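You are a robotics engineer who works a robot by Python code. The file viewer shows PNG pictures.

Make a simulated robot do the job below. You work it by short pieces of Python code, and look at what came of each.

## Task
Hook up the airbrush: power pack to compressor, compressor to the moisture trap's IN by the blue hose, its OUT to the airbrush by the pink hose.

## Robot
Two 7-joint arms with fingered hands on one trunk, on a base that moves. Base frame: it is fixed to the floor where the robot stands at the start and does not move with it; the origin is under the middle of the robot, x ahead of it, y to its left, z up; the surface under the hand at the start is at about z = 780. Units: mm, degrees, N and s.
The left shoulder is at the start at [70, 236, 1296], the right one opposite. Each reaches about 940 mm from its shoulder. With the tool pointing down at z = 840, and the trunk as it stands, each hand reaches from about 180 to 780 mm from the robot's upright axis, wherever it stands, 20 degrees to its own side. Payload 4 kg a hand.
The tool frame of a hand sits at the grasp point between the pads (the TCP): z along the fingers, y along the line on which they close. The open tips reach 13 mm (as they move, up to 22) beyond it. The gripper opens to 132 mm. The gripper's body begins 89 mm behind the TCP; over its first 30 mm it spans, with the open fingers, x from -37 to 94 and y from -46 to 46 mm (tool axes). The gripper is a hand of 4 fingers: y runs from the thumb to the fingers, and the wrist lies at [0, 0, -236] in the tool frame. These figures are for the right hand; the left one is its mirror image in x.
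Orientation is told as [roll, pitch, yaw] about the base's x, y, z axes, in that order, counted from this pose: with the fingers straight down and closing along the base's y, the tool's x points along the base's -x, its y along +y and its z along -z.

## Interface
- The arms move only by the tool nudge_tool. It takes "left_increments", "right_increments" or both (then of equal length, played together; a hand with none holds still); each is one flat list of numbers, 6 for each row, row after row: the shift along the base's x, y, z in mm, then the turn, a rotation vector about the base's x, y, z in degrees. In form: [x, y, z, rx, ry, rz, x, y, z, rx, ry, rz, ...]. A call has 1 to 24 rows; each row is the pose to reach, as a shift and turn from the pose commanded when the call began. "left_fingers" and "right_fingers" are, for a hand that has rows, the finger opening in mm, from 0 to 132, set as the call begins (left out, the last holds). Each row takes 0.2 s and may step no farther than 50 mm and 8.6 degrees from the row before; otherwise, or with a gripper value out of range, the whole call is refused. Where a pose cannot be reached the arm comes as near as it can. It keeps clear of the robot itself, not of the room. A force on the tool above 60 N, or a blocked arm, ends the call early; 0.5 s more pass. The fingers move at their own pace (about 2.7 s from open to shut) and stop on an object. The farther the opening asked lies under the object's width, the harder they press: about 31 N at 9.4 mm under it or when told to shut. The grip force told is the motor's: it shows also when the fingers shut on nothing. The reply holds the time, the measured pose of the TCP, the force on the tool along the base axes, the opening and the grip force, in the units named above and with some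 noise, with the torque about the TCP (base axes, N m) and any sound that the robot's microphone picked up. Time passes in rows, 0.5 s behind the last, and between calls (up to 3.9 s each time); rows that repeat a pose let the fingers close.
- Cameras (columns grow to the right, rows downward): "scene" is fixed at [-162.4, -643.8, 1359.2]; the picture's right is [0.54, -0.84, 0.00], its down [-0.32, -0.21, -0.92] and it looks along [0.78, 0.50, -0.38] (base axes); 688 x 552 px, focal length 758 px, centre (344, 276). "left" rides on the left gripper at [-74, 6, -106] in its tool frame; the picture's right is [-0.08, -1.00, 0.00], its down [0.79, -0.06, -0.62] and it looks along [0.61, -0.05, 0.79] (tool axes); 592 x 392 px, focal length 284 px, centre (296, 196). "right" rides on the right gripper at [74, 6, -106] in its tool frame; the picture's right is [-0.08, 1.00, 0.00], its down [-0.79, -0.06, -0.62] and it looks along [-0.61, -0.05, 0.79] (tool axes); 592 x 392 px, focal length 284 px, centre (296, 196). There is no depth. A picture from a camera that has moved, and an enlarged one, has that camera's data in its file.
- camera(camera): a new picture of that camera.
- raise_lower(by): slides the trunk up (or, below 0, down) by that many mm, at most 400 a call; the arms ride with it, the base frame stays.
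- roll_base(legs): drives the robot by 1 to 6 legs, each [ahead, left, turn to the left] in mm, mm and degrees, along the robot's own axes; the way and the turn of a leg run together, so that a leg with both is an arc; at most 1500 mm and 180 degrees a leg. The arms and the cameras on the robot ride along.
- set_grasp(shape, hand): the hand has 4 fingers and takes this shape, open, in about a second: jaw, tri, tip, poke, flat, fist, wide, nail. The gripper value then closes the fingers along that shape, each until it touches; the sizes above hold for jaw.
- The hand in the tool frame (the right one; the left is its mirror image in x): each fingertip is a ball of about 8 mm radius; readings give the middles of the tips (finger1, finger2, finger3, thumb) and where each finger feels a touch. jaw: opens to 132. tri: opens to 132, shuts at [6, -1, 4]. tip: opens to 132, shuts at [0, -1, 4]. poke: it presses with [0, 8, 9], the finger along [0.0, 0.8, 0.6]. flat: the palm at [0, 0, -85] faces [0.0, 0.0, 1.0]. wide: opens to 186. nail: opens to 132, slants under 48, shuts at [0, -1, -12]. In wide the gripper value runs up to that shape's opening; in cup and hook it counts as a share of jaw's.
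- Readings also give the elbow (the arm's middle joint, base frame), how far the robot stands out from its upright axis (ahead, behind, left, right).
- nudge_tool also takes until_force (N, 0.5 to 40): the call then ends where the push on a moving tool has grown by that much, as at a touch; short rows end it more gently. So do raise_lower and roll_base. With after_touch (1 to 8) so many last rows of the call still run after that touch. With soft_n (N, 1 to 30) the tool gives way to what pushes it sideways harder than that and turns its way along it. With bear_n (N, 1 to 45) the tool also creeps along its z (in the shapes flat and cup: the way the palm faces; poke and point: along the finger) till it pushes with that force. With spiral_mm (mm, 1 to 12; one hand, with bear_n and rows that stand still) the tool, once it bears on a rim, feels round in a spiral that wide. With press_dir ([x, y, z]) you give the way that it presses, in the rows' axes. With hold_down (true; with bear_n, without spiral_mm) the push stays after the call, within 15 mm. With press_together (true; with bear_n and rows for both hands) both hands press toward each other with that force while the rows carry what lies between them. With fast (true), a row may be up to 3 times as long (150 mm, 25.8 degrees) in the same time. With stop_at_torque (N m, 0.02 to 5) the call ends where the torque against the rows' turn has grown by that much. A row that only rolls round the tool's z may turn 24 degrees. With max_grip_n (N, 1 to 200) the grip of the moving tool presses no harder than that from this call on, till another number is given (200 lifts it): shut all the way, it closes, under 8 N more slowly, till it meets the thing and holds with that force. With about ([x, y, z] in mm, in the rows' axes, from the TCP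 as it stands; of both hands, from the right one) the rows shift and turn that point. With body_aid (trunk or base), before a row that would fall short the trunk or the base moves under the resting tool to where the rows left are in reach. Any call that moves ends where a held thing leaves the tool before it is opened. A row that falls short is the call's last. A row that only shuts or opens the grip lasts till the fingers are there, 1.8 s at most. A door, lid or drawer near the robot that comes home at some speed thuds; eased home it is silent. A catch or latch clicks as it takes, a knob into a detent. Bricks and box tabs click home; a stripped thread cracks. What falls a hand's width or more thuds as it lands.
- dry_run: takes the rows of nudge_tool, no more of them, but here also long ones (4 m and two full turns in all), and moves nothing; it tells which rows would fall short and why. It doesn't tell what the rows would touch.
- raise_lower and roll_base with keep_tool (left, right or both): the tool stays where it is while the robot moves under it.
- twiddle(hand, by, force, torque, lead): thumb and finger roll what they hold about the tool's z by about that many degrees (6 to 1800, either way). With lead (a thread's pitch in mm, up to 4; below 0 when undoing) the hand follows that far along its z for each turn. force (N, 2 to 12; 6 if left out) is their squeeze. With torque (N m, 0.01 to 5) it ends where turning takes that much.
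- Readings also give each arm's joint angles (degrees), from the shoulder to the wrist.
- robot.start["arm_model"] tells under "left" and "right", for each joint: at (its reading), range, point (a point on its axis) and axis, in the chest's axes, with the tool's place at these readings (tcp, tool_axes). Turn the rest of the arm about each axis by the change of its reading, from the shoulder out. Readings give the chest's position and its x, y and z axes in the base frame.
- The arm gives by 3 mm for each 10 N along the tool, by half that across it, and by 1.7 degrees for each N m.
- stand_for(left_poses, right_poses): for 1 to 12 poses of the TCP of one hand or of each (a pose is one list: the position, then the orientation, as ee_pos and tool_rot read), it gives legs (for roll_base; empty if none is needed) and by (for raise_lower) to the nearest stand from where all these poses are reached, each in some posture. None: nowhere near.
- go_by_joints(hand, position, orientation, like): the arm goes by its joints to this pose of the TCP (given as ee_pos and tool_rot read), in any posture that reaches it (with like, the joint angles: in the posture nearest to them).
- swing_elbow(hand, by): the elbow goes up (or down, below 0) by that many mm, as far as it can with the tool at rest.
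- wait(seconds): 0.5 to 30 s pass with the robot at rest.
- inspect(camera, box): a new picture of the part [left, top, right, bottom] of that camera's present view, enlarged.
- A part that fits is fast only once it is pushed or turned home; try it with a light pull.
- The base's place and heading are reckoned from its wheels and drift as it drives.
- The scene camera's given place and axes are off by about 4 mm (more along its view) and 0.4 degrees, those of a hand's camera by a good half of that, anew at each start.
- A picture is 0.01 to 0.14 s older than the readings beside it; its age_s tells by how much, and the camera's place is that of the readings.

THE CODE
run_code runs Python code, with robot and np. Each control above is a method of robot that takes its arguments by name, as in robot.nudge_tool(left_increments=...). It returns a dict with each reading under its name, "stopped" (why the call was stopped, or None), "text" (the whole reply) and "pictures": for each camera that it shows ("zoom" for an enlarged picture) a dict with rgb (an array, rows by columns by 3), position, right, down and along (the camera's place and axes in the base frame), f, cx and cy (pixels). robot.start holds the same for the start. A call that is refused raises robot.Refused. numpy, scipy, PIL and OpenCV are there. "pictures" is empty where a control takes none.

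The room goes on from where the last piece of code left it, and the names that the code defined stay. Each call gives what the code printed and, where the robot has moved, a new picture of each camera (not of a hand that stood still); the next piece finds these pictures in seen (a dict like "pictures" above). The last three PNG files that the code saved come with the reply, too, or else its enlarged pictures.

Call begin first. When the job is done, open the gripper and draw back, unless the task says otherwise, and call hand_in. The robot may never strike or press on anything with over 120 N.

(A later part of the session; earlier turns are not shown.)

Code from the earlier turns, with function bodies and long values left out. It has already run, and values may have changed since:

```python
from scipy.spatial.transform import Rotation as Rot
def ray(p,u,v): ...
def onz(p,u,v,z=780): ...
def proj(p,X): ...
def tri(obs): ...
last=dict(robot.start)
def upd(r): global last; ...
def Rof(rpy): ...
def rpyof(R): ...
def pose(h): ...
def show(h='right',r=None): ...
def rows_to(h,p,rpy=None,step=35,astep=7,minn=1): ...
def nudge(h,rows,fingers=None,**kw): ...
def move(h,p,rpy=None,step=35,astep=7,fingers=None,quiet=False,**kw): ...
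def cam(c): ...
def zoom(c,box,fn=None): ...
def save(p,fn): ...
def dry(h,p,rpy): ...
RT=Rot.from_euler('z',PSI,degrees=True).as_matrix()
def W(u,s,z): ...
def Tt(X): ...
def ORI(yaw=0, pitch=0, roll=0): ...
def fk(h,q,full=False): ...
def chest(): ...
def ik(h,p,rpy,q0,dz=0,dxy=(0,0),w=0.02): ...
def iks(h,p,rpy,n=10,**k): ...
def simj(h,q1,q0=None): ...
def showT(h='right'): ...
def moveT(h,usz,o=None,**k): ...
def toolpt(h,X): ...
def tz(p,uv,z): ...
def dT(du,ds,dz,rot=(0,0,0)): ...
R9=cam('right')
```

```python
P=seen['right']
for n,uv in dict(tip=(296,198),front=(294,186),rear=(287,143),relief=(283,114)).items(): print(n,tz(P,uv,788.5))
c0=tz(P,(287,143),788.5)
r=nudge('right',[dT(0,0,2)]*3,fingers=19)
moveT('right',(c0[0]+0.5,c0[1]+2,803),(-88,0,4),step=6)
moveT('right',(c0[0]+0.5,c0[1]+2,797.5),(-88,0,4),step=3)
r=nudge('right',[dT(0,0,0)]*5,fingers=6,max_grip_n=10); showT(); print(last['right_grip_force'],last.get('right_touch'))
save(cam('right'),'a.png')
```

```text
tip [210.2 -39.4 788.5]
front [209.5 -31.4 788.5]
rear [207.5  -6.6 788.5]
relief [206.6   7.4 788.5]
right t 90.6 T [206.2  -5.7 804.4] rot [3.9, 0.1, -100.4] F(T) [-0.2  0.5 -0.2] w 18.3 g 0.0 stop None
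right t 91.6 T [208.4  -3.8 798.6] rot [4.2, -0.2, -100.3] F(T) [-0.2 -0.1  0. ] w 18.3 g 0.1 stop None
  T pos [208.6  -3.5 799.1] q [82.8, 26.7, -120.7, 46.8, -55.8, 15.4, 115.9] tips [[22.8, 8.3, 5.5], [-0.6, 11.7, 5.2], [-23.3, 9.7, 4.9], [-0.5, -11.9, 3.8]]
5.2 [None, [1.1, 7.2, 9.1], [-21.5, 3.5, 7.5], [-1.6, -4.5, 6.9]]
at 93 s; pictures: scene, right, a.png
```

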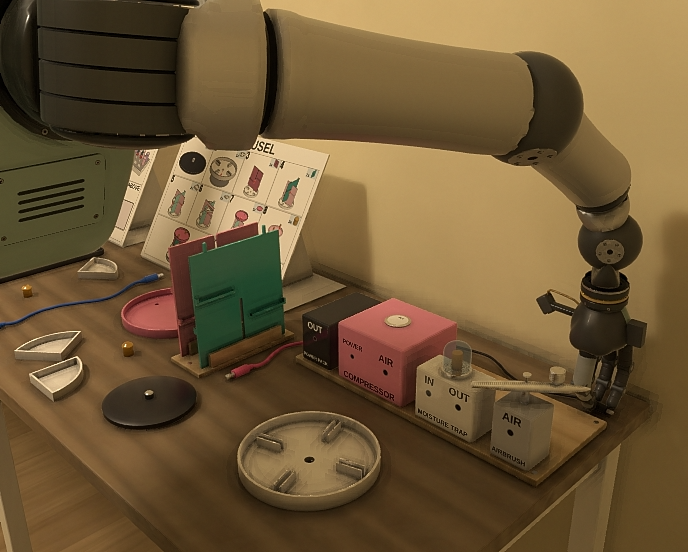

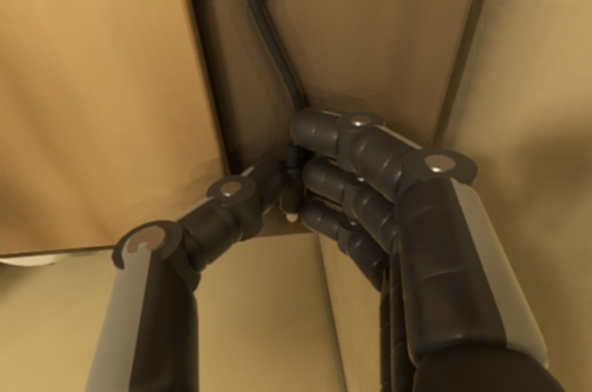

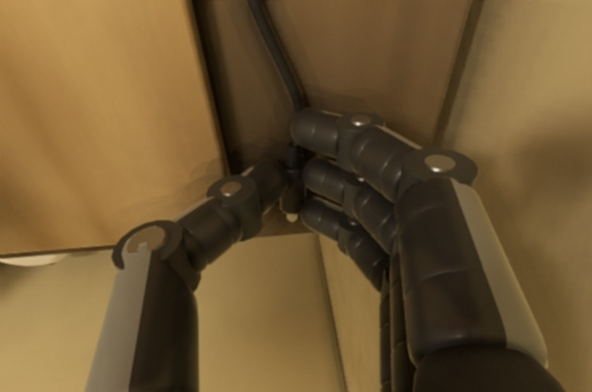

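```python
r=nudge('right',[dT(0,-3,-1.5)]+[dT(-0.5*i,-3-8*i,-1.8) for i in range(1,7)]); show(); showT(); print(last.get('right_touch'))
zoom('scene',[560,350,680,446],'a.png')
```

```text
right t 95.2 pos [773.6, -496.8, 797.7] rot [4.2, -0.1, -100.3] F [0.1, 1.2, 2.6] T [0.0, -0.02, -0.03] w 7.9 g 5.1 stop None
  T pos [207.1 -55.  797.7] q [81.9, 28.9, -121.8, 41.8, -55.0, 19.0, 110.2] tips [[22.8, 8.3, 5.5], [0.1, 13.5, 5.0], [-23.3, 9.7, 4.9], [0.4, -12.3, 2.3]]
[None, [0.7, 8.0, 8.1], [-21.9, 4.6, 7.7], [-0.6, -4.9, 5.8]]
at 96 s; pictures: scene, right, a.png
```

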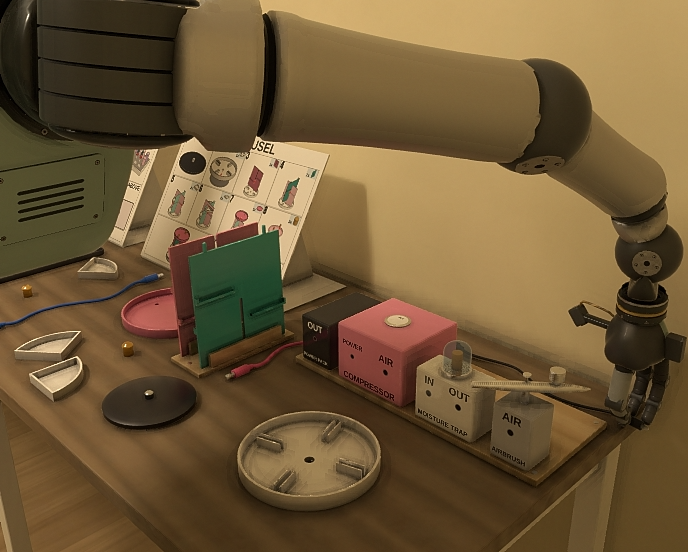

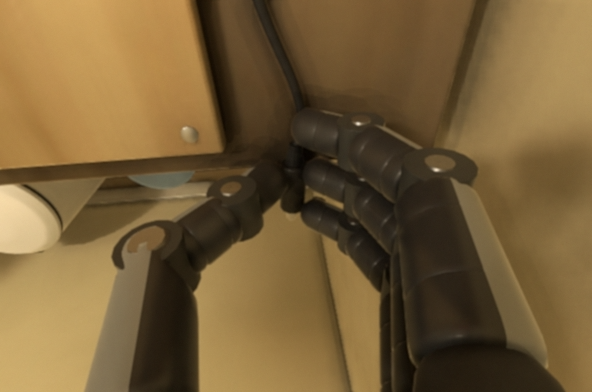

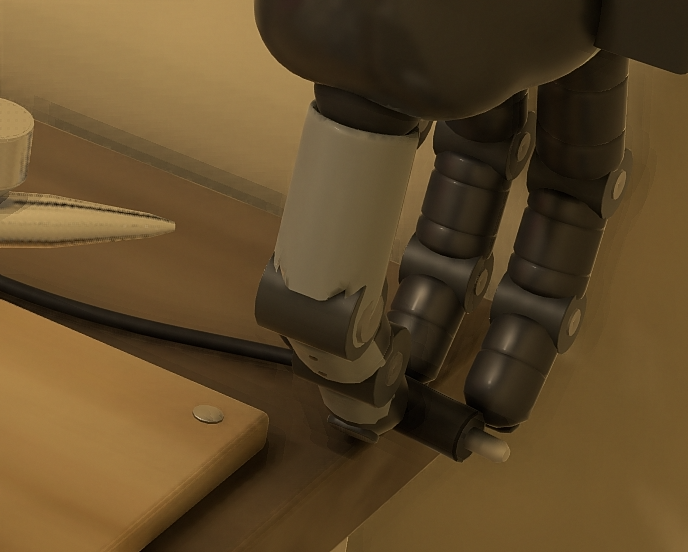

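```python
P=seen['right']
print('edge',tz(P,(10,184),782),tz(P,(200,176),782),tz(P,(110,178),782),'board',tz(P,(222,151),794),tz(P,(10,168),794))
r=nudge('right',[dT(-1*i,-6*i,0) for i in range(1,5)]); show(); showT(); print(last.get('right_touch'))
zoom('scene',[560,350,680,446],'a.png')
```

```text
edge [ 68.  -55.6 782. ] [158.9 -59.2 782. ] [115.5 -56.4 782. ] board [175.4 -39.7 794. ] [ 86.2 -40.4 794. ]
right t 96.7 pos [763.6, -520.6, 796.4] rot [4.1, -0.2, -100.2] F [0.4, 0.1, -0.5] T [-0.02, 0.01, 0.03] w 7.8 g 5.1 stop None
  T pos [202.4 -80.3 796.4] q [81.5, 30.1, -122.4, 39.7, -54.7, 20.6, 107.6] tips [[22.8, 8.3, 5.5], [0.1, 12.0, 4.5], [-23.2, 9.0, 4.5], [-0.5, -11.3, 1.8]]
[None, [1.6, 6.8, 7.8], [-22.1, 3.3, 7.4], [-1.6, -4.6, 6.8]]
at 97 s; pictures: scene, right, a.png
```

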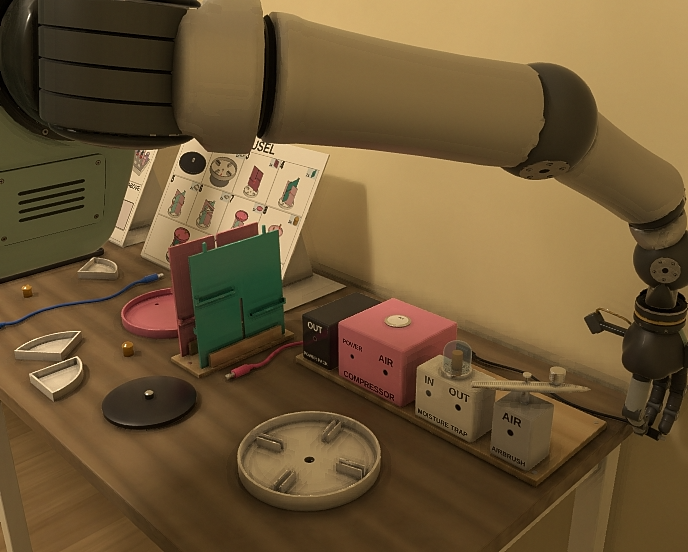

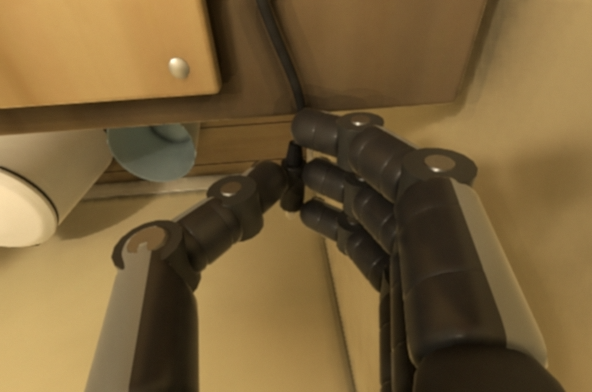

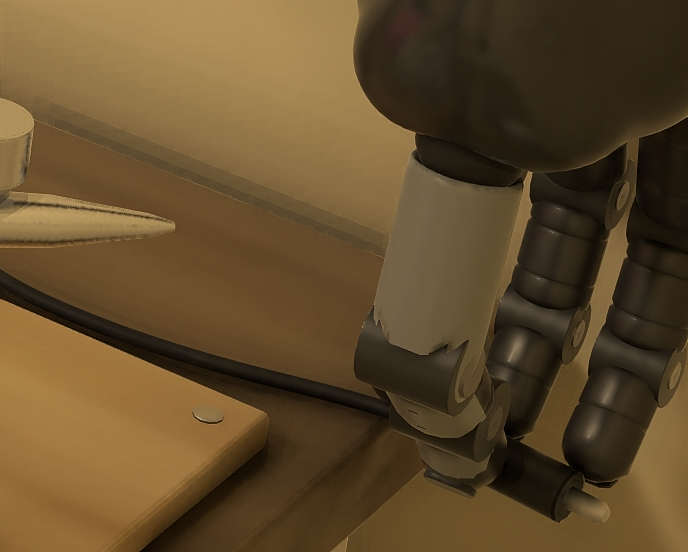

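```python
p0=Tt(pose('right')[0]); tg=np.array([158,2,816])-p0
rows=[dT(0,2,5),dT(0,6,12),dT(-3,12,19)]+[dT(-3+(tg[0]+3)*a,12+(tg[1]-12)*a,19+(tg[2]-19)*a,(0,0,-5*a)) for a in np.linspace(0.15,1,7)]
r=nudge('right',rows); show(); showT(); print(last.get('right_touch'))
if not r['stopped']:
    r=nudge('right',[dT(0,0,-2*(i+1)) for i in range(4)],until_force=2); show(); showT(); print(last.get('right_touch'))
```

```text
right t 99.1 pos [756.0, -488.1, 815.0] rot [3.8, -0.2, -101.7] F [1.6, 0.0, 0.8] T [-0.01, -0.02, 0.01] w 5.1 g 0.0 stop stopped in row 7 (right hand): the held thing left the tool; the commanded pose is now the measured one
  T pos [188.  -50.2 815. ] q [85.9, 34.3, -121.1, 54.0, -56.4, 14.2, 115.4] tips [[22.8, 11.1, 5.0], [-0.4, 10.4, 5.7], [-22.2, 10.2, 4.6], [0.2, -12.0, 3.3]]
None
at 99 s; pictures: scene, right
```

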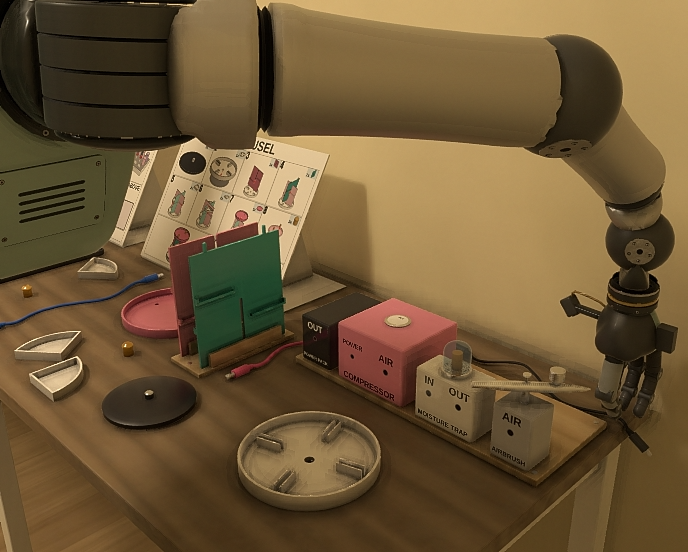

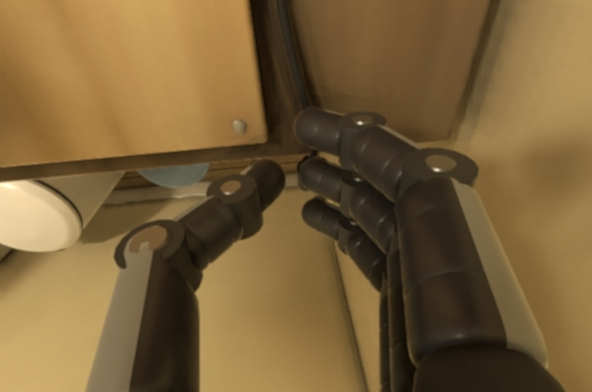

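```python
moveT('right',(185,-90,860),(-90,0,8),step=15,fingers=30,max_grip_n=200)
Ra=cam('right'); save(Ra,'a.png')
Sa=zoom('scene',[580,380,688,467],'b.png')
dry('right',W(140,-170,900),ORI(0,0,0))
```

```text
right t 100.6 T [182.7 -90.2 859.6] rot [8.0, -0.2, -102.0] F(T) [-0.   0.1 -0.9] w 29.2 g 0.0 stop None
right [ 683.6 -594.9  900. ] [0.0, 0.0, -12.300000000000002] -> every row is in reach
at 101 s; pictures: scene, right, a.png, b.png
```

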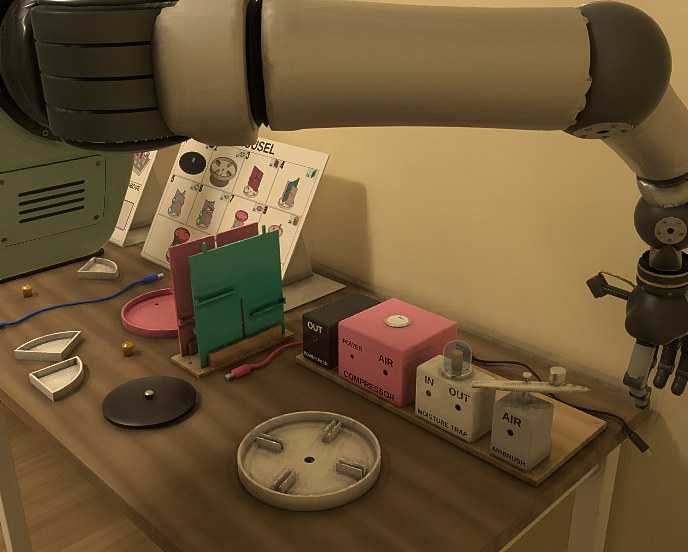

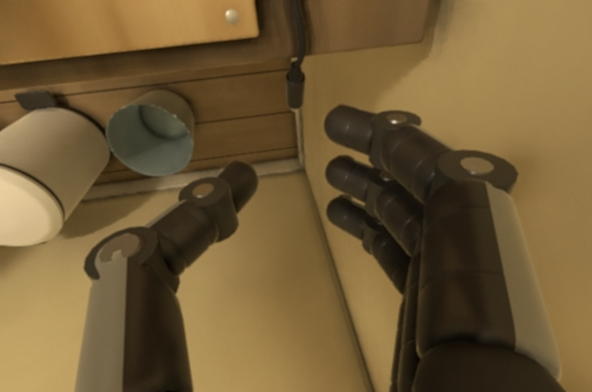

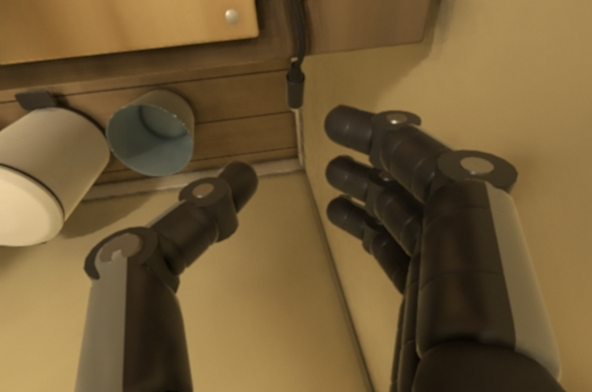

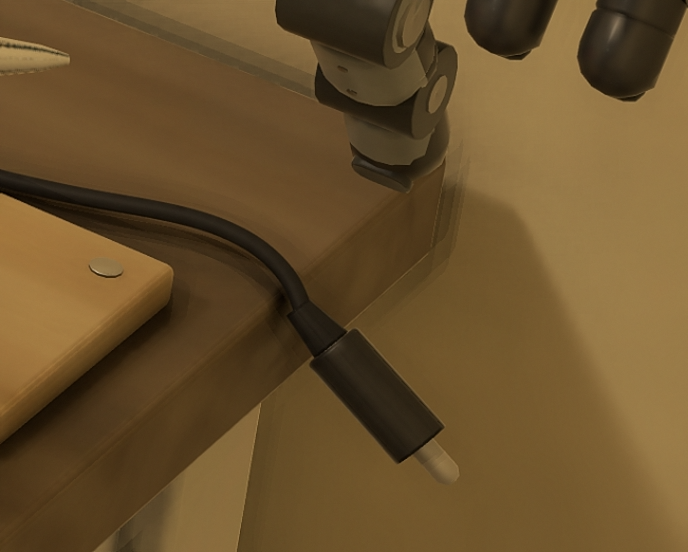

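```python
moveT('right',(150,-150,880),(-90,0,8),step=20)
r=upd(robot.raise_lower(by=-90,keep_tool='both')); print(r['stopped'],r['chest position']); showT()
moveT('right',(140,-150,850),(0,0,0))
Rb=cam('right'); save(Rb,'a.png')
moveT('right',(170,-150,830),(90,-20,-20)); showT()
Rc=cam('right')
```

```text
right t 101.9 T [ 150.6 -149.9  878.3] rot [8.2, 0.3, -102.3] F(T) [-0.   1.   1.5] w 29.3 g 0.1 stop None
None [203.7, 27.5, 1203.7]
  T pos [ 150.6 -149.3  879.6] q [106.2, 54.7, -121.2, 72.0, -67.6, 12.0, 108.8] tips [[23.6, 22.3, 5.0], [0.0, 23.2, 4.9], [-23.3, 22.9, 5.4], [0.1, -24.9, 4.0]]
right t 107.1 T [ 140.9 -149.9  847.4] rot [0.0, 0.5, -12.1] F(T) [ 0.3  0.2 -1.3] w 29.3 g 0.1 stop None
right t 110.4 T [ 170.4 -150.7  833.7] rot [-21.1, -19.6, 84.8] F(T) [ 0.1  0.  -0.9] w 29.3 g 0.0 stop None
  T pos [ 170.4 -150.7  833.7] q [99.8, 61.2, -126.7, 66.5, -40.3, 32.0, -75.9] tips [[23.6, 22.3, 5.0], [0.0, 23.2, 4.9], [-23.3, 22.9, 5.4], [0.1, -24.9, 4.0]]
at 110 s; pictures: scene, right, a.png
```

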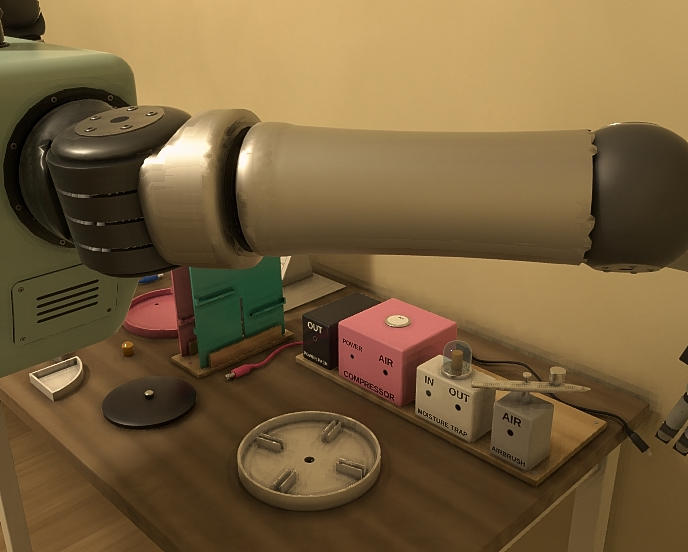

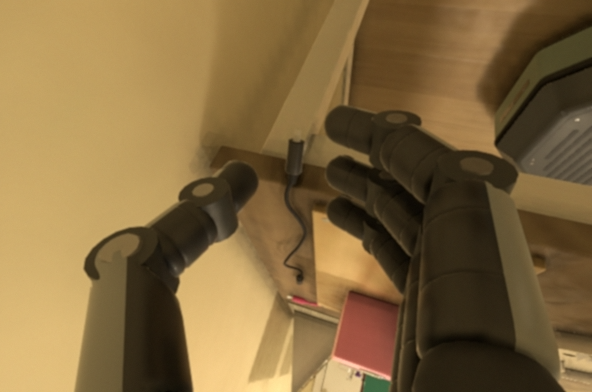

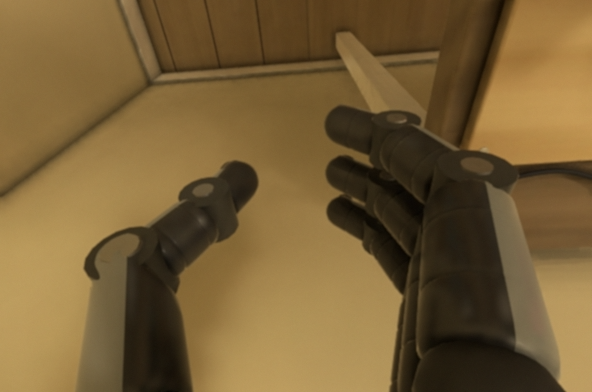

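```python
upd(robot.set_grasp(shape='nail',hand='right'))
r=nudge('right',[[0]*6]*2,fingers=26); showT()
Zc=zoom('right',[235,110,355,190],'a.png')
moveT('right',(150,-135,805),(90,-25,-25)); showT()
Zd=zoom('right',[200,100,350,200],'b.png')
Rd=cam('right')
```

```text
T pos [ 170.5 -150.9  831.3] q [99.8, 61.4, -126.7, 66.7, -40.3, 31.8, -75.8] tips [[23.1, 100.1, -10.1], [-0.1, 19.7, -11.0], [-23.7, 99.2, -8.9], [-0.1, -22.9, -12.5]]
right t 115.3 T [ 150.1 -135.7  804.2] rot [-27.0, -22.5, 88.8] F(T) [ 1.2 -0.2 -0.3] w 25.9 g 0.1 stop None
  T pos [ 150.1 -135.7  804.2] q [94.3, 67.3, -124.0, 73.1, -31.1, 30.0, -76.8] tips [[23.1, 100.1, -10.1], [-0.4, 21.2, -11.1], [-22.9, 97.9, -7.8], [-0.1, -22.9, -12.5]]
at 115 s; pictures: scene, right, a.png, b.png
```

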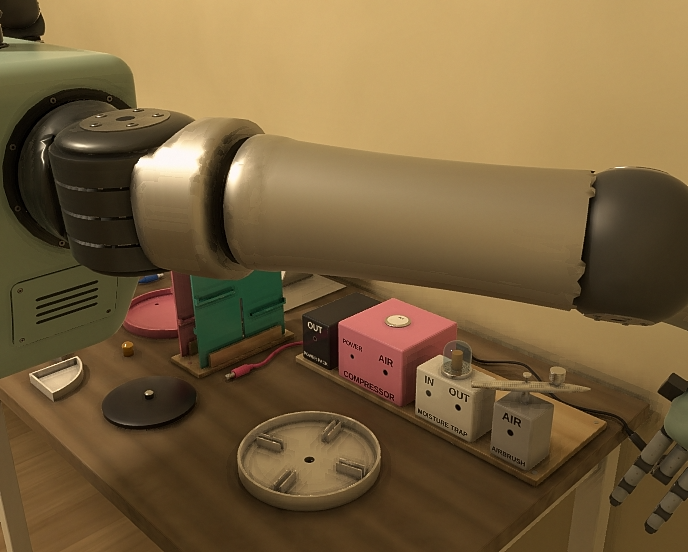

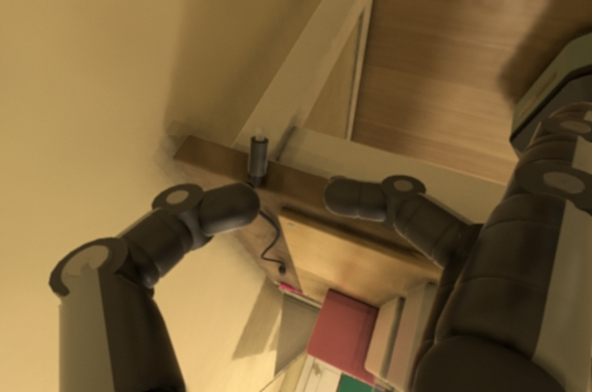

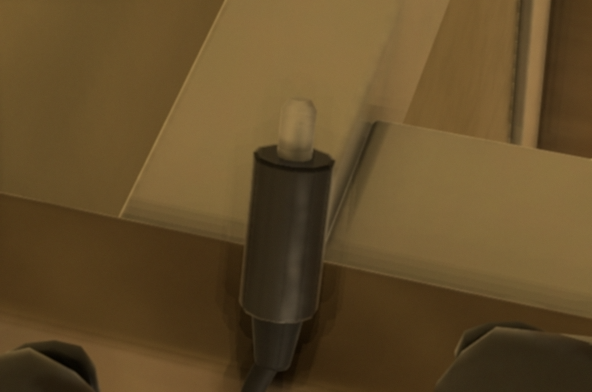

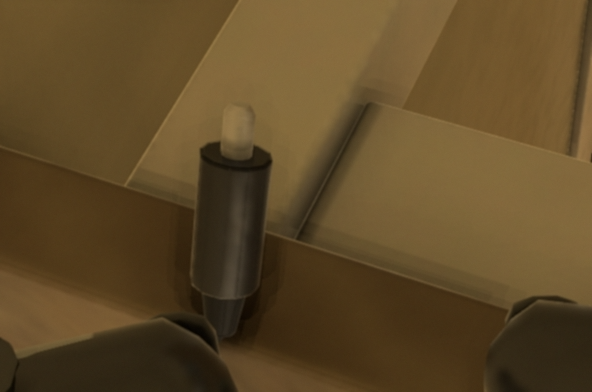

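```python
for use in ['hand','all']:
    F=[(Zc,294,158),(Zd,236,155),(Ra,295,103)];B=[(Zc,279,308),(Zd,226,285),(Ra,296,76)]
    if use=='all': F.append((Sa,421,444));B.append((Sa,328,345))
    f_,e1=tri(F);b_,e2=tri(B); d=Tt(f_)-Tt(b_)
    print(use,Tt(f_),Tt(b_),d,np.linalg.norm(d),e1,e2)
f_,_=tri([(Zc,294,158),(Sa,421,444)]);b_,_=tri([(Zc,279,308),(Sa,328,345)]);t_,_=tri([(Zc,299,100),(Sa,455,480)]);print(Tt(t_),Tt(f_),Tt(b_),Tt(f_)-Tt(b_))
```

```text
hand [198.3 -89.9 761.1] [198.5 -67.3 774.8] [ -0.2 -22.6 -13.7] 26.473302137035105 [array([9.3, 1.4]), array([5. , 1.9]), array([3.2, 0.6])] [array([8. , 2.6]), array([4. , 0.3]), array([3.3, 0.7])]
all [198.7 -88.  762.1] [198.9 -65.3 775.7] [ -0.2 -22.7 -13.6] 26.468833568557283 [array([ 6. , 13.8]), array([ 2.5, 12.4]), array([ 3.7, -1.4]), array([13.7, 19.7])] [array([ 5. , 13.2]), array([1.9, 8.9]), array([ 3.9, -2.1]), array([12.4, 18.5])]
[202.3 -92.7 755.1] [202.3 -84.4 760. ] [202.5 -61.5 773.6] [ -0.2 -23.  -13.6]
at 115 s; pictures: none, as the robot has not moved
```

```python
CAMT=dict(position=np.array([74.,6,-106]),right=np.array([-0.0802,0.9968,0]),down=np.array([-0.7852,-0.063,-0.6161]),along=np.array([-0.6141,-0.0495,0.7877]),f=284.1,cx=296,cy=196)
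def onx(p,u,v,x):
    o,d=ray(p,u,v); return o+d*(x-o[0])/d[0]
print('thumb dist',onx(CAMT,177,198,10),'knuckle',onx(CAMT,85,263,11),'finger dist',onx(CAMT,402,185,10),'spare dist',onx(CAMT,572,122,33),'spare kn',onx(CAMT,563,181,34))
print('tips pred',proj(CAMT,[0,-22.9,-12.5]),proj(CAMT,[0,20.5,-11]))
def seg(a,b,r,n=5): return [(np.array(a)*(1-t)+np.array(b)*t,r) for t in np.linspace(0,1,n)]
def handmodel():
    S=seg((0,-23,-12.5),(0,-45,-18),9,3)+[(np.array((x,-45,-18)),11) for x in (-4,4)]+seg((0,-45,-18),(0,-66,-48),11)+[(np.array((x,-66,-48)),13) for x in (-4,4)]+seg((0,-66,-48),(0,-33,-95),13)
    S+=seg((0,20,-11),(0,42,-20),9,3)+[(np.array((x,42,-20)),11) for x in (-4,4)]+seg((0,42,-20),(0,55,-50),11)+seg((0,55,-50),(0,28,-92),12)
    for x in (-23,23): S+=seg((x,102,-11),(x,85,-28),9,3)+seg((x,85,-28),(x,28,-92),12,8)
    for x in (-17,17):
        for y in (-26,0,26):
            for z in (-109,-140,-170): S.append((np.array((x,y,z)),21))
    S+=[(np.array((78,6,-110)),20),(np.array((50,6,-120)),12),(np.array((-48,20,-120)),22),(np.array((0,0,-200)),42),(np.array((0,0,-236)),48)]
    return np.array([s[0] for s in S],float),np.array([s[1] for s in S],float)
HP,HR=handmodel()
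def dbox(X,lo,hi):
    lo=np.array(lo,float);hi=np.array(hi,float)
    d=np.maximum(lo-X,X-hi); return np.linalg.norm(np.maximum(d,0),axis=1)+np.minimum(d.max(1),0)
def dseg(X,a,b,r):
    a=np.array(a,float);b=np.array(b,float);t=np.clip((X-a)@(b-a)/((b-a)@(b-a)),0,1);return np.linalg.norm(X-a-t[:,None]*(b-a),axis=1)-r
OBS={'wall':lambda X:282-X[:,0],'slab':lambda X:dbox(X,(-352,-58,757),(278,1200,782)),'apron':lambda X:dbox(X,(-320,-25,0),(255,1200,757)),
 'board':lambda X:dbox(X,(-10,-41,780),(177,385,794)),'brush':lambda X:dseg(X,(-12,52,897),(76,-55,897),7),'cup':lambda X:dseg(X,(46,-22,900),(46,-22,922),11),'block':lambda X:dbox(X,(0,-24,790),(54,24,878))}
def clear(Tp,RTool,obs=None,skip=()):
    X=Tp+HP@RTool.T; out={k:(f(X)-HR).min() for k,f in (obs or OBS).items() if k not in skip}
    k=min(out,key=out.get); return out[k],k
def RinT(yaw,pitch,roll): return RT.T@Rof(ORI(yaw,pitch,roll))
a=np.array([0,-0.857,-0.515]); Pg=np.array([198.5,-81.5,766.5])
res=[]
for sgn in (-1,1):
  for dy in range(-15,16,5):
    for dr in range(10,36,5):
      ax=np.array([np.sin(np.radians(dy))*np.cos(np.radians(dr)),-np.cos(np.radians(dy))*np.cos(np.radians(dr)),-np.sin(np.radians(dr))])
      mis=np.degrees(np.arccos(min(1,ax@a)))
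      nd=np.array([0,0,-1.])-ax*(-ax[2]);nd/=np.linalg.norm(nd); w=np.cross(nd,ax); w*=np.sign(w[0])
      for r_ in range(0,91,5):
        z=np.cos(np.radians(r_))*nd+np.sin(np.radians(r_))*w;x=sgn*ax;y=np.cross(z,x);M=np.c_[x,y,z]
        c_,k=clear(Pg-M@np.array([0,-1,-8.5]),M); res.append((c_,k,sgn,dy,dr,r_,mis))
for lim in (3,8,12,17,22):
    for sg in (-1,1):
        b=max([r for r in res if r[6]<=lim and r[2]==sg]); print(lim,b)
```

```text
thumb dist [ 10.  -45.1 -20.5] knuckle [ 11.  -62.5 -51.3] finger dist [ 10.   39.9 -21.4] spare dist [ 33.   84.7 -26.3] spare kn [ 34.   61.  -55.4]
tips pred [242.1 201.5] [344.4 192.8]
3 (np.float64(2.9992102625792576), 'slab', -1, 0, 30, 60, np.float64(1.4409532578792779))
3 (np.float64(-4.168584287042094), 'slab', 1, 0, 30, 0, np.float64(1.4409532578792779))
8 (np.float64(9.562424986248338), 'slab', -1, 5, 25, 60, np.float64(7.52028912205778))
8 (np.float64(3.7638093996068847), 'slab', 1, 5, 25, 0, np.float64(7.52028912205778))
12 (np.float64(10.8296757862671), 'slab', -1, 10, 25, 60, np.float64(10.718045235054618))
12 (np.float64(6.1884211590016776), 'wall', 1, 10, 25, 5, np.float64(10.718045235054618))
17 (np.float64(12.593857931122926), 'slab', -1, 5, 15, 55, np.float64(16.676511475690788))
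17 (np.float64(9.361446616680663), 'slab', 1, 15, 25, 20, np.float64(14.559166138984844))
22 (np.float64(15.014636662606414), 'slab', -1, 15, 15, 60, np.float64(21.111112858178892))
22 (np.float64(9.361446616680663), 'slab', 1, 15, 25, 20, np.float64(14.559166138984844))
at 115 s; pictures: none, as the robot has not moved
```

```python
def Mof(sgn,dy,dr,r_):
    ax=np.array([np.sin(np.radians(dy))*np.cos(np.radians(dr)),-np.cos(np.radians(dy))*np.cos(np.radians(dr)),-np.sin(np.radians(dr))])
    nd=np.array([0,0,-1.])-ax*(-ax[2]);nd/=np.linalg.norm(nd); w=np.cross(nd,ax); w*=np.sign(w[0])
    z=np.cos(np.radians(r_))*nd+np.sin(np.radians(r_))*w;x=sgn*ax;return np.c_[x,np.cross(z,x),z]
def moveM(h,Tp,M,**k):
    r=move(h,W(*Tp),rpyof(RT@M),quiet=True,**k); p,R=pose(h)
    print(h,'t',r['time'],'T',Tt(p),'err',Tt(p)-Tp,'F(T)',RT.T@np.array(r[h+'_ft_force']),'w',r[h+'_gripper_width'],'g',r[h+'_grip_force'],'stop',r['stopped']); return r
M=Mof(1,13,26,15); Pg=np.array([199.5,-80.5,767]); Tp=Pg-M@np.array([0,-1,-8.5])
print(Tp,[clear(Tp-M[:,2]*d,M) for d in (0,10,25,50)])
moveM('right',Tp-M[:,2]*50,M,step=15)
moveM('right',Tp-M[:,2]*24,M,step=8,until_force=3); showT()
Ze=zoom('right',[230,120,365,210],'a.png'); Se=zoom('scene',[580,380,688,467],'b.png')
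```

```text
[199.9 -76.6 759.4] [(np.float64(5.628283213854676), 'slab'), (np.float64(10.236326571164298), 'slab'), (np.float64(15.97850601814767), 'wall'), (np.float64(19.901846074609153), 'wall')]
right t 116.5 T [ 192.6 -100.4  805.1] err [ 0.6 -0.2  2.3] F(T) [1.5 0.5 0.3] w 25.9 g 0.1 stop None
right t 118.0 T [196.4 -87.5 778.3] err [ 0.3  0.4 -1.9] F(T) [-0.9  0.5  0.2] w 25.9 g 0.2 stop None
  T pos [196.4 -87.5 778.3] q [88.1, 44.7, -127.7, 46.9, -36.9, 49.0, -76.0] tips [[23.1, 100.1, -10.1], [-0.4, 21.2, -11.1], [-23.2, 102.4, -12.1], [-0.1, -22.9, -12.5]]
at 118 s; pictures: scene, right, a.png, b.png
```

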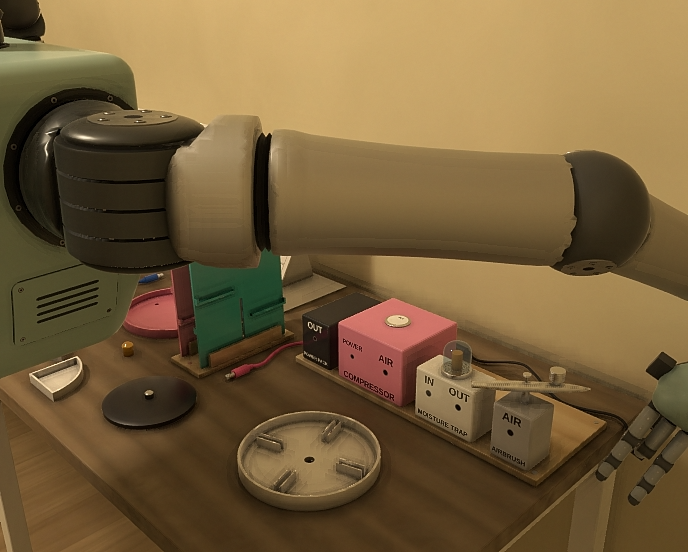

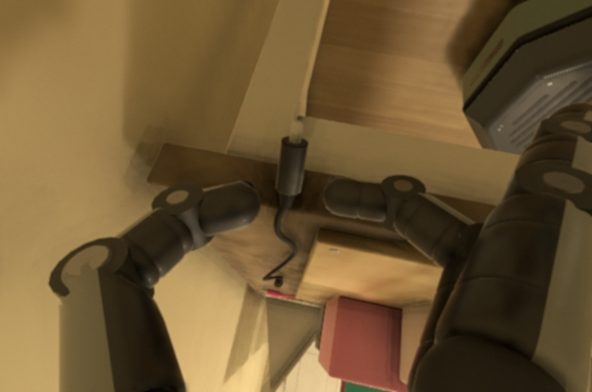

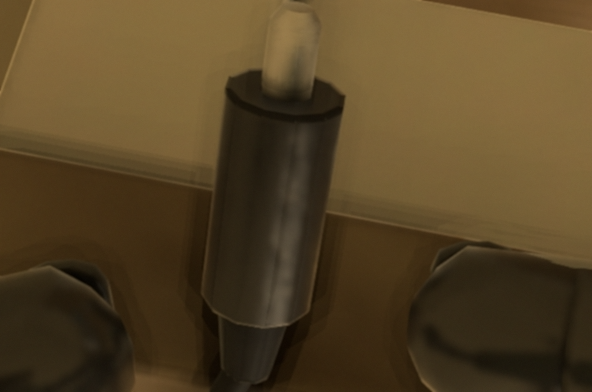

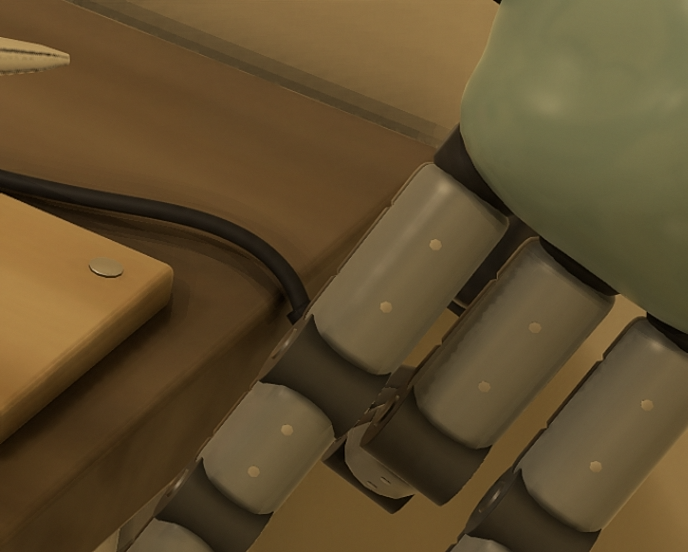

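```python
f_,e1=tri([(Zc,294,158),(Zd,236,155),(Ze,285,93)]);b_,e2=tri([(Zc,279,308),(Zd,226,285),(Ze,256,297)])
print(Tt(f_),Tt(b_),e1,e2); print(toolpt('right',f_),toolpt('right',b_))
for Z,w in ((Zc,80),(Zd,72),(Ze,119)): print('D',w*((f_-Z['position'])@Z['along'])/Z['f'])
f_,e1=tri([(Ra,295,103),(Ze,285,93)]);b_,e2=tri([(Ra,296,76),(Ze,256,297)]);print(toolpt('right',f_),toolpt('right',b_))
f_,e1=tri([(Sa,421,444),(Ze,285,93)]);b_,e2=tri([(Sa,328,345),(Ze,256,297)]);print(toolpt('right',f_),toolpt('right',b_))
for Z,w in ((Zc,80),(Zd,72),(Ze,119),(Sa,55)): print('D',w*((f_-Z['position'])@Z['along'])/Z['f'])
```

```text
[200.2 -88.7 759.6] [200.3 -65.4 773.3] [array([ 1.7, -2.7]), array([ 0.6, -3.1]), array([-3.4,  9.5])] [array([ 1.7, -0.4]), array([ 0.9, -3.9]), array([-3.3,  7.3])]
[10.1  0.9 16.3] [-16.3  -4.8  15.4]
D 12.81470131717595
D 12.938007804951404
D 12.96693056809998
[11.   3.2 15.8] [-15.   -2.6  14.5]
[ 6.9 -0.8 18.2] [-19.5  -6.5  17.1]
D 13.01731381416432
D 13.176122365600067
D 13.30592877160237
D 11.498734907201358
at 118 s; pictures: none, as the robot has not moved
```

```python
def dTool(h,d,rot=(0,0,0)):
    p,R=pose(h); return np.r_[R@np.array(d,float),R@np.array(rot,float)]
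p,R=pose('right'); tgt=p+R@np.array([0,0,24.5])
r=move('right',tgt,None,step=6,until_force=3); print(Tt(pose('right')[0]),R.T@(pose('right')[0]-tgt),last.get('right_touch'))
Zf=zoom('right',[230,140,365,230],'a.png')
print(toolpt('right',tri([(Zc,294,158),(Zd,236,155),(Ze,285,93)])[0]))
```

```text
right t 119.5 pos [761.7, -514.9, 758.3] rot [-15.2, -26.0, 90.4] F [0.6, -0.3, -0.4] T [0.03, -0.02, 0.02] w 25.9 g 0.0 stop None
[199.3 -75.2 758.3] [-1.4  0.7 -0.9] None
[11.5  0.2 -7.3]
at 119 s; pictures: scene, right, a.png
```

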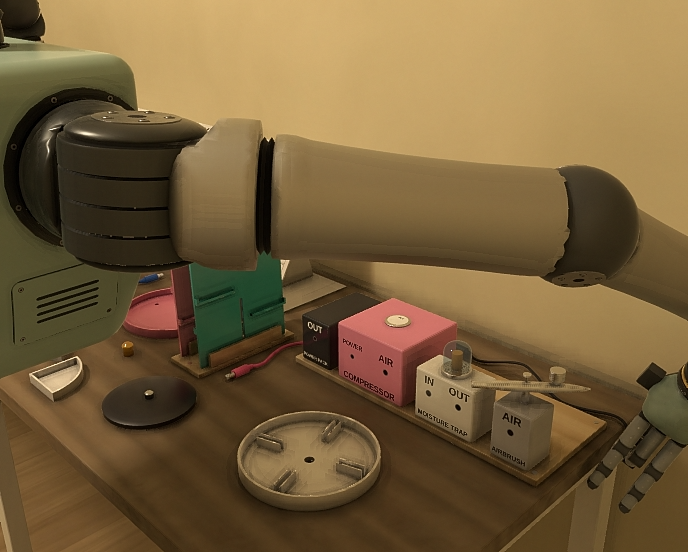

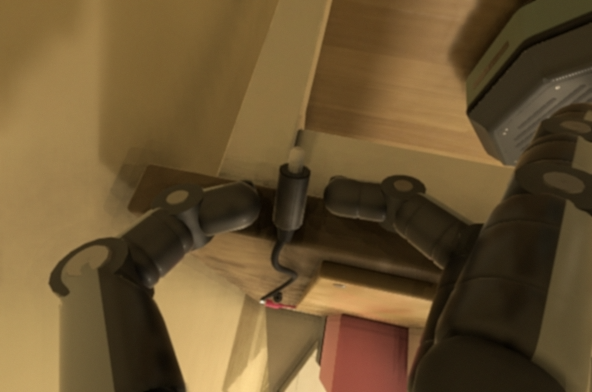

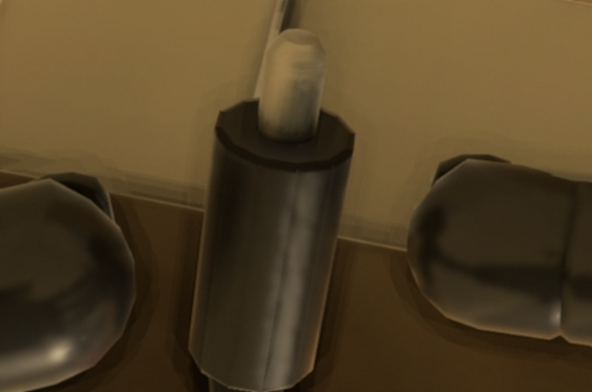

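```python
def st(h='right'):
    r=last; print('t',r['time'],'T',Tt(pose(h)[0]),'w',r[h+'_gripper_width'],'g',r[h+'_grip_force'],'tips',r[h+'_fingertips'][1],r[h+'_fingertips'][3],'touch',r.get(h+'_touch'),'F',RT.T@np.array(r.get(h+'_mean force',r[h+'_ft_force'])),r['stopped'])
r=nudge('right',[dTool('right',(0.5,0,2))]*2); st()
r=nudge('right',[[0]*6]*6,fingers=0,max_grip_n=6); st()
for i in range(3): upd(robot.wait(seconds=2)); st()
Zg=zoom('right',[230,140,365,230],'a.png')
```

```text
t 120.1 T [199.1 -75.1 755.4] w 25.9 g 0.0 tips [-0.4, 21.2, -11.1] [-0.1, -22.9, -12.5] touch None F [-0.5  0.3  0.2] None
t 122.4 T [199.2 -75.3 755.6] w 9.4 g 5.8 tips [0.0, 12.0, -11.1] [-0.7, -14.5, -13.2] touch [None, [0.2, 6.1, -10.4], None, [-0.9, -7.8, -12.7]] F [ 0.1 -0.2  0.1] None
t 124.4 T [199.2 -75.3 755.6] w 9.4 g 6.0 tips [0.0, 12.0, -11.1] [-0.7, -14.5, -13.2] touch [None, [0.6, 6.4, -10.4], None, [-0.2, -7.5, -13.0]] F [-0.   0.1  0.1] None
t 126.4 T [199.2 -75.3 755.6] w 8.9 g 6.0 tips [0.4, 10.9, -10.7] [-0.2, -15.5, -12.2] touch [None, [0.9, 5.7, -10.7], None, [-1.0, -8.4, -12.2]] F [ 0.2 -0.1 -0.1] None
t 128.4 T [199.2 -75.3 755.6] w 8.9 g 6.2 tips [0.4, 10.9, -10.7] [-0.2, -15.5, -12.2] touch [None, [0.7, 5.6, -11.2], None, [-0.7, -8.1, -11.6]] F [-0.  -0.2  0.1] None
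at 128 s; pictures: scene, right, a.png
```

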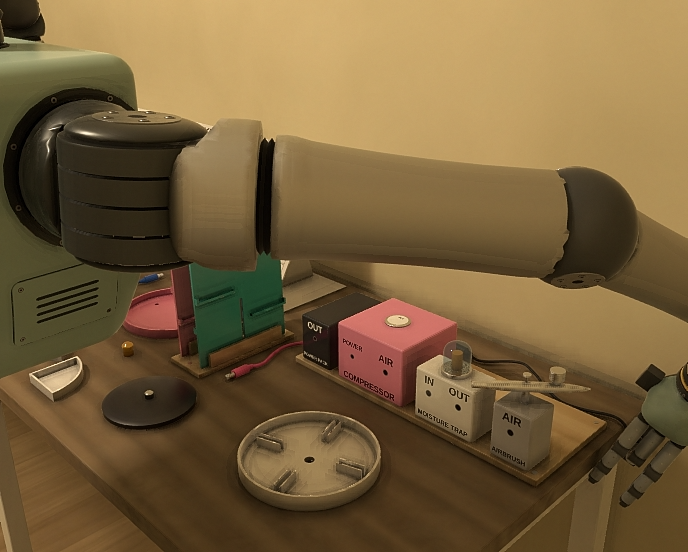

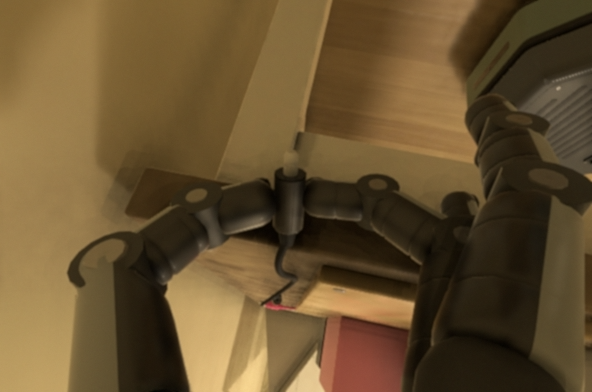

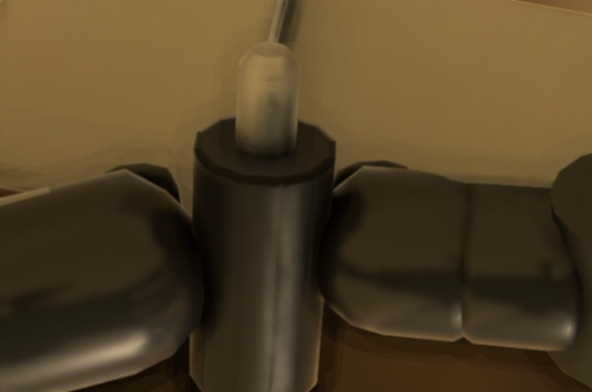

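```python
print(last['right_fingertips'])
moveM('right',np.array([192,-82,795.]),Mof(1,10,12,13),step=8,astep=4); st()
moveM('right',np.array([190,-50,850.]),Mof(1,3,-8,10),step=12,astep=5); st()
zoom('right',[230,140,365,230],'a.png')
```

```text
[[22.8, 78.4, 2.4], [0.4, 10.9, -10.7], [-22.9, 79.3, 2.5], [-0.2, -15.5, -12.2]]
right t 130.8 T [192.6 -81.2 794.9] err [ 0.6  0.8 -0.1] F(T) [0.7 0.7 0.3] w 8.8 g 5.8 stop None
t 130.8 T [192.6 -81.2 794.9] w 8.8 g 5.8 tips [0.4, 10.9, -10.7] [-0.2, -15.5, -12.2] touch [None, [0.6, 5.6, -11.6], None, [-1.0, -7.9, -12.5]] F [0.7 0.7 0.3] None
right t 132.6 T [190.1 -51.1 850.7] err [ 0.1 -1.1  0.7] F(T) [ 0.9 -1.  -0.1] w 8.9 g 6.0 stop None
t 132.6 T [190.1 -51.1 850.7] w 8.9 g 6.0 tips [0.4, 10.9, -10.7] [-0.2, -15.5, -12.2] touch [None, [0.2, 5.6, -11.4], None, [-1.3, -7.6, -11.7]] F [ 0.9 -1.  -0.1] None
at 133 s; pictures: scene, right, a.png
```

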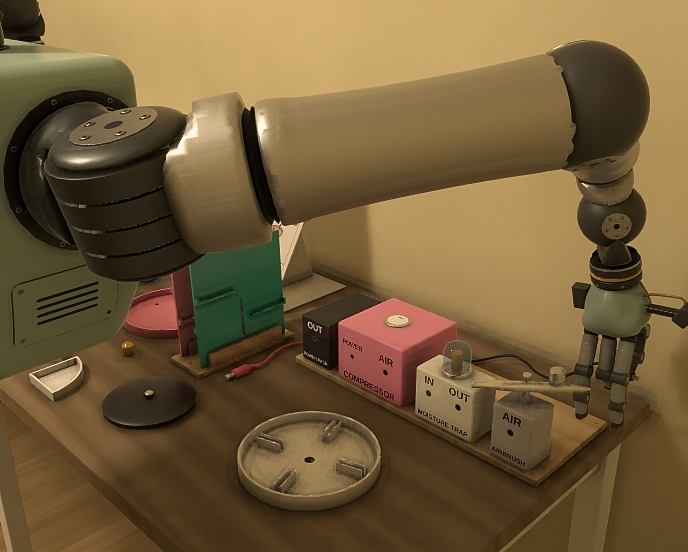

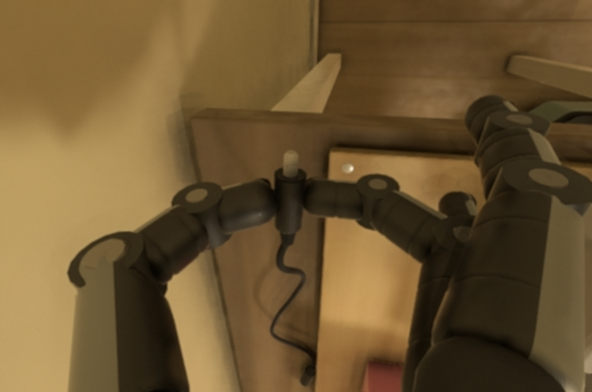

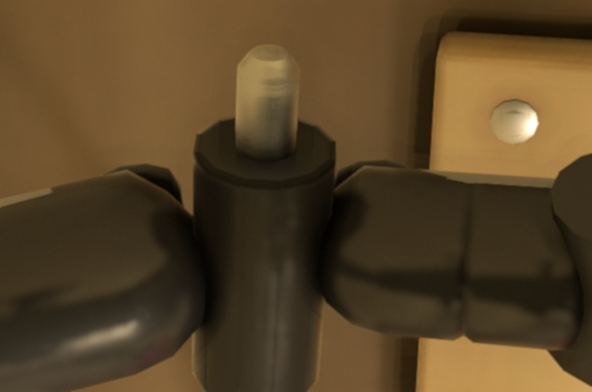

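```python
def dryM(h,Tp,M): return dry(h,W(*Tp),rpyof(RT@M))
moveM('right',np.array([190,-10,930.]),Mof(1,0,-25,10),step=15,astep=5); st()
r=upd(robot.raise_lower(by=60)); st()
dryM('right',(190,70,1040),Mof(1,0,-45,15))
moveM('right',np.array([190,70,1040.]),Mof(1,0,-45,15),step=15,astep=5); st(); print(last['right_joint angles'])
```

```text
right t 135.2 T [189.6  -8.9 930.4] err [-0.4  1.1  0.4] F(T) [-0.2 -0.5 -0.2] w 8.9 g 5.5 stop None
t 135.2 T [189.6  -8.9 930.4] w 8.9 g 5.5 tips [0.4, 10.9, -10.7] [-0.2, -15.5, -12.2] touch [None, [1.3, 5.2, -11.0], None, [-1.2, -7.6, -12.2]] F [-0.2 -0.5 -0.2] None
t 137.0 T [190.1  -7.6 989.9] w 8.9 g 5.8 tips [0.4, 10.9, -10.7] [-0.2, -15.5, -12.2] touch [None, [1.4, 5.4, -11.1], None, [-0.9, -8.2, -11.1]] F [-0.3 -0.3 -0.6] None
right [ 783.6 -371.1 1040. ] [-15.   45.   77.7] -> every row is in reach
right t 140.1 T [ 188.1   69.9 1038.6] err [-1.9 -0.1 -1.4] F(T) [ 1.1 -0.3 -0.3] w 8.9 g 6.5 stop None
t 140.1 T [ 188.1   69.9 1038.6] w 8.9 g 6.5 tips [0.4, 10.9, -10.7] [-0.2, -15.5, -12.2] touch [None, [1.1, 6.4, -10.0], None, [-1.3, -8.0, -12.0]] F [ 1.1 -0.3 -0.3] None
[118.4, 0.0, -143.2, 80.2, -81.0, 7.3, -29.1]
at 141 s; pictures: scene, right, left
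```

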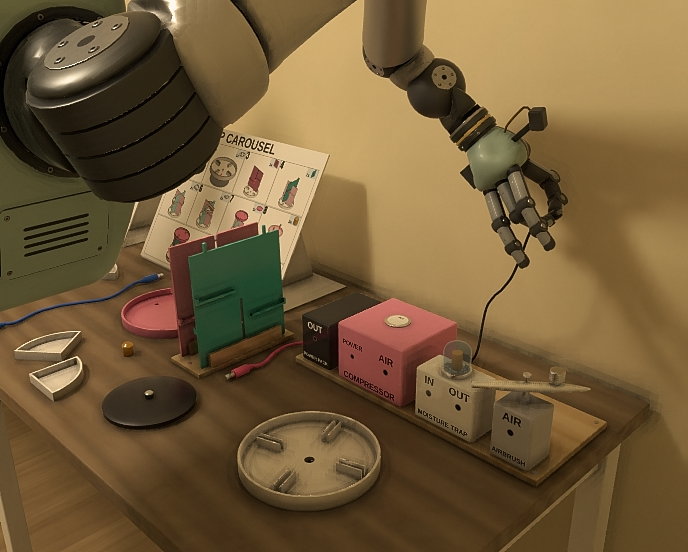

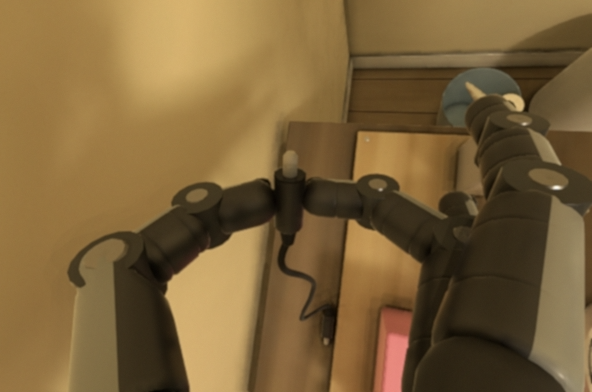

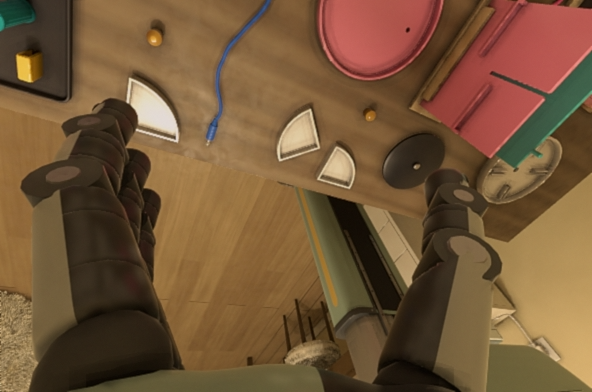

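```python
M1=RinT(180,45,0); print(M1.round(2).tolist())
Mmid=Rot.from_euler('z',-45,degrees=True).as_matrix()@M1
t=dryM('right',(185,130,1100),Mmid); t=dryM('right',(185,130,1100),M1)
```

```text
[[0.71, -0.0, 0.71], [-0.0, -1.0, -0.0], [0.71, 0.0, -0.71]]
right [ 791.4 -311.4 1100. ] [ -0.   45.  122.7] -> every row is in reach
right [ 791.4 -311.4 1100. ] [  0.   45.  167.7] -> every row is in reach
at 141 s; pictures: scene
```

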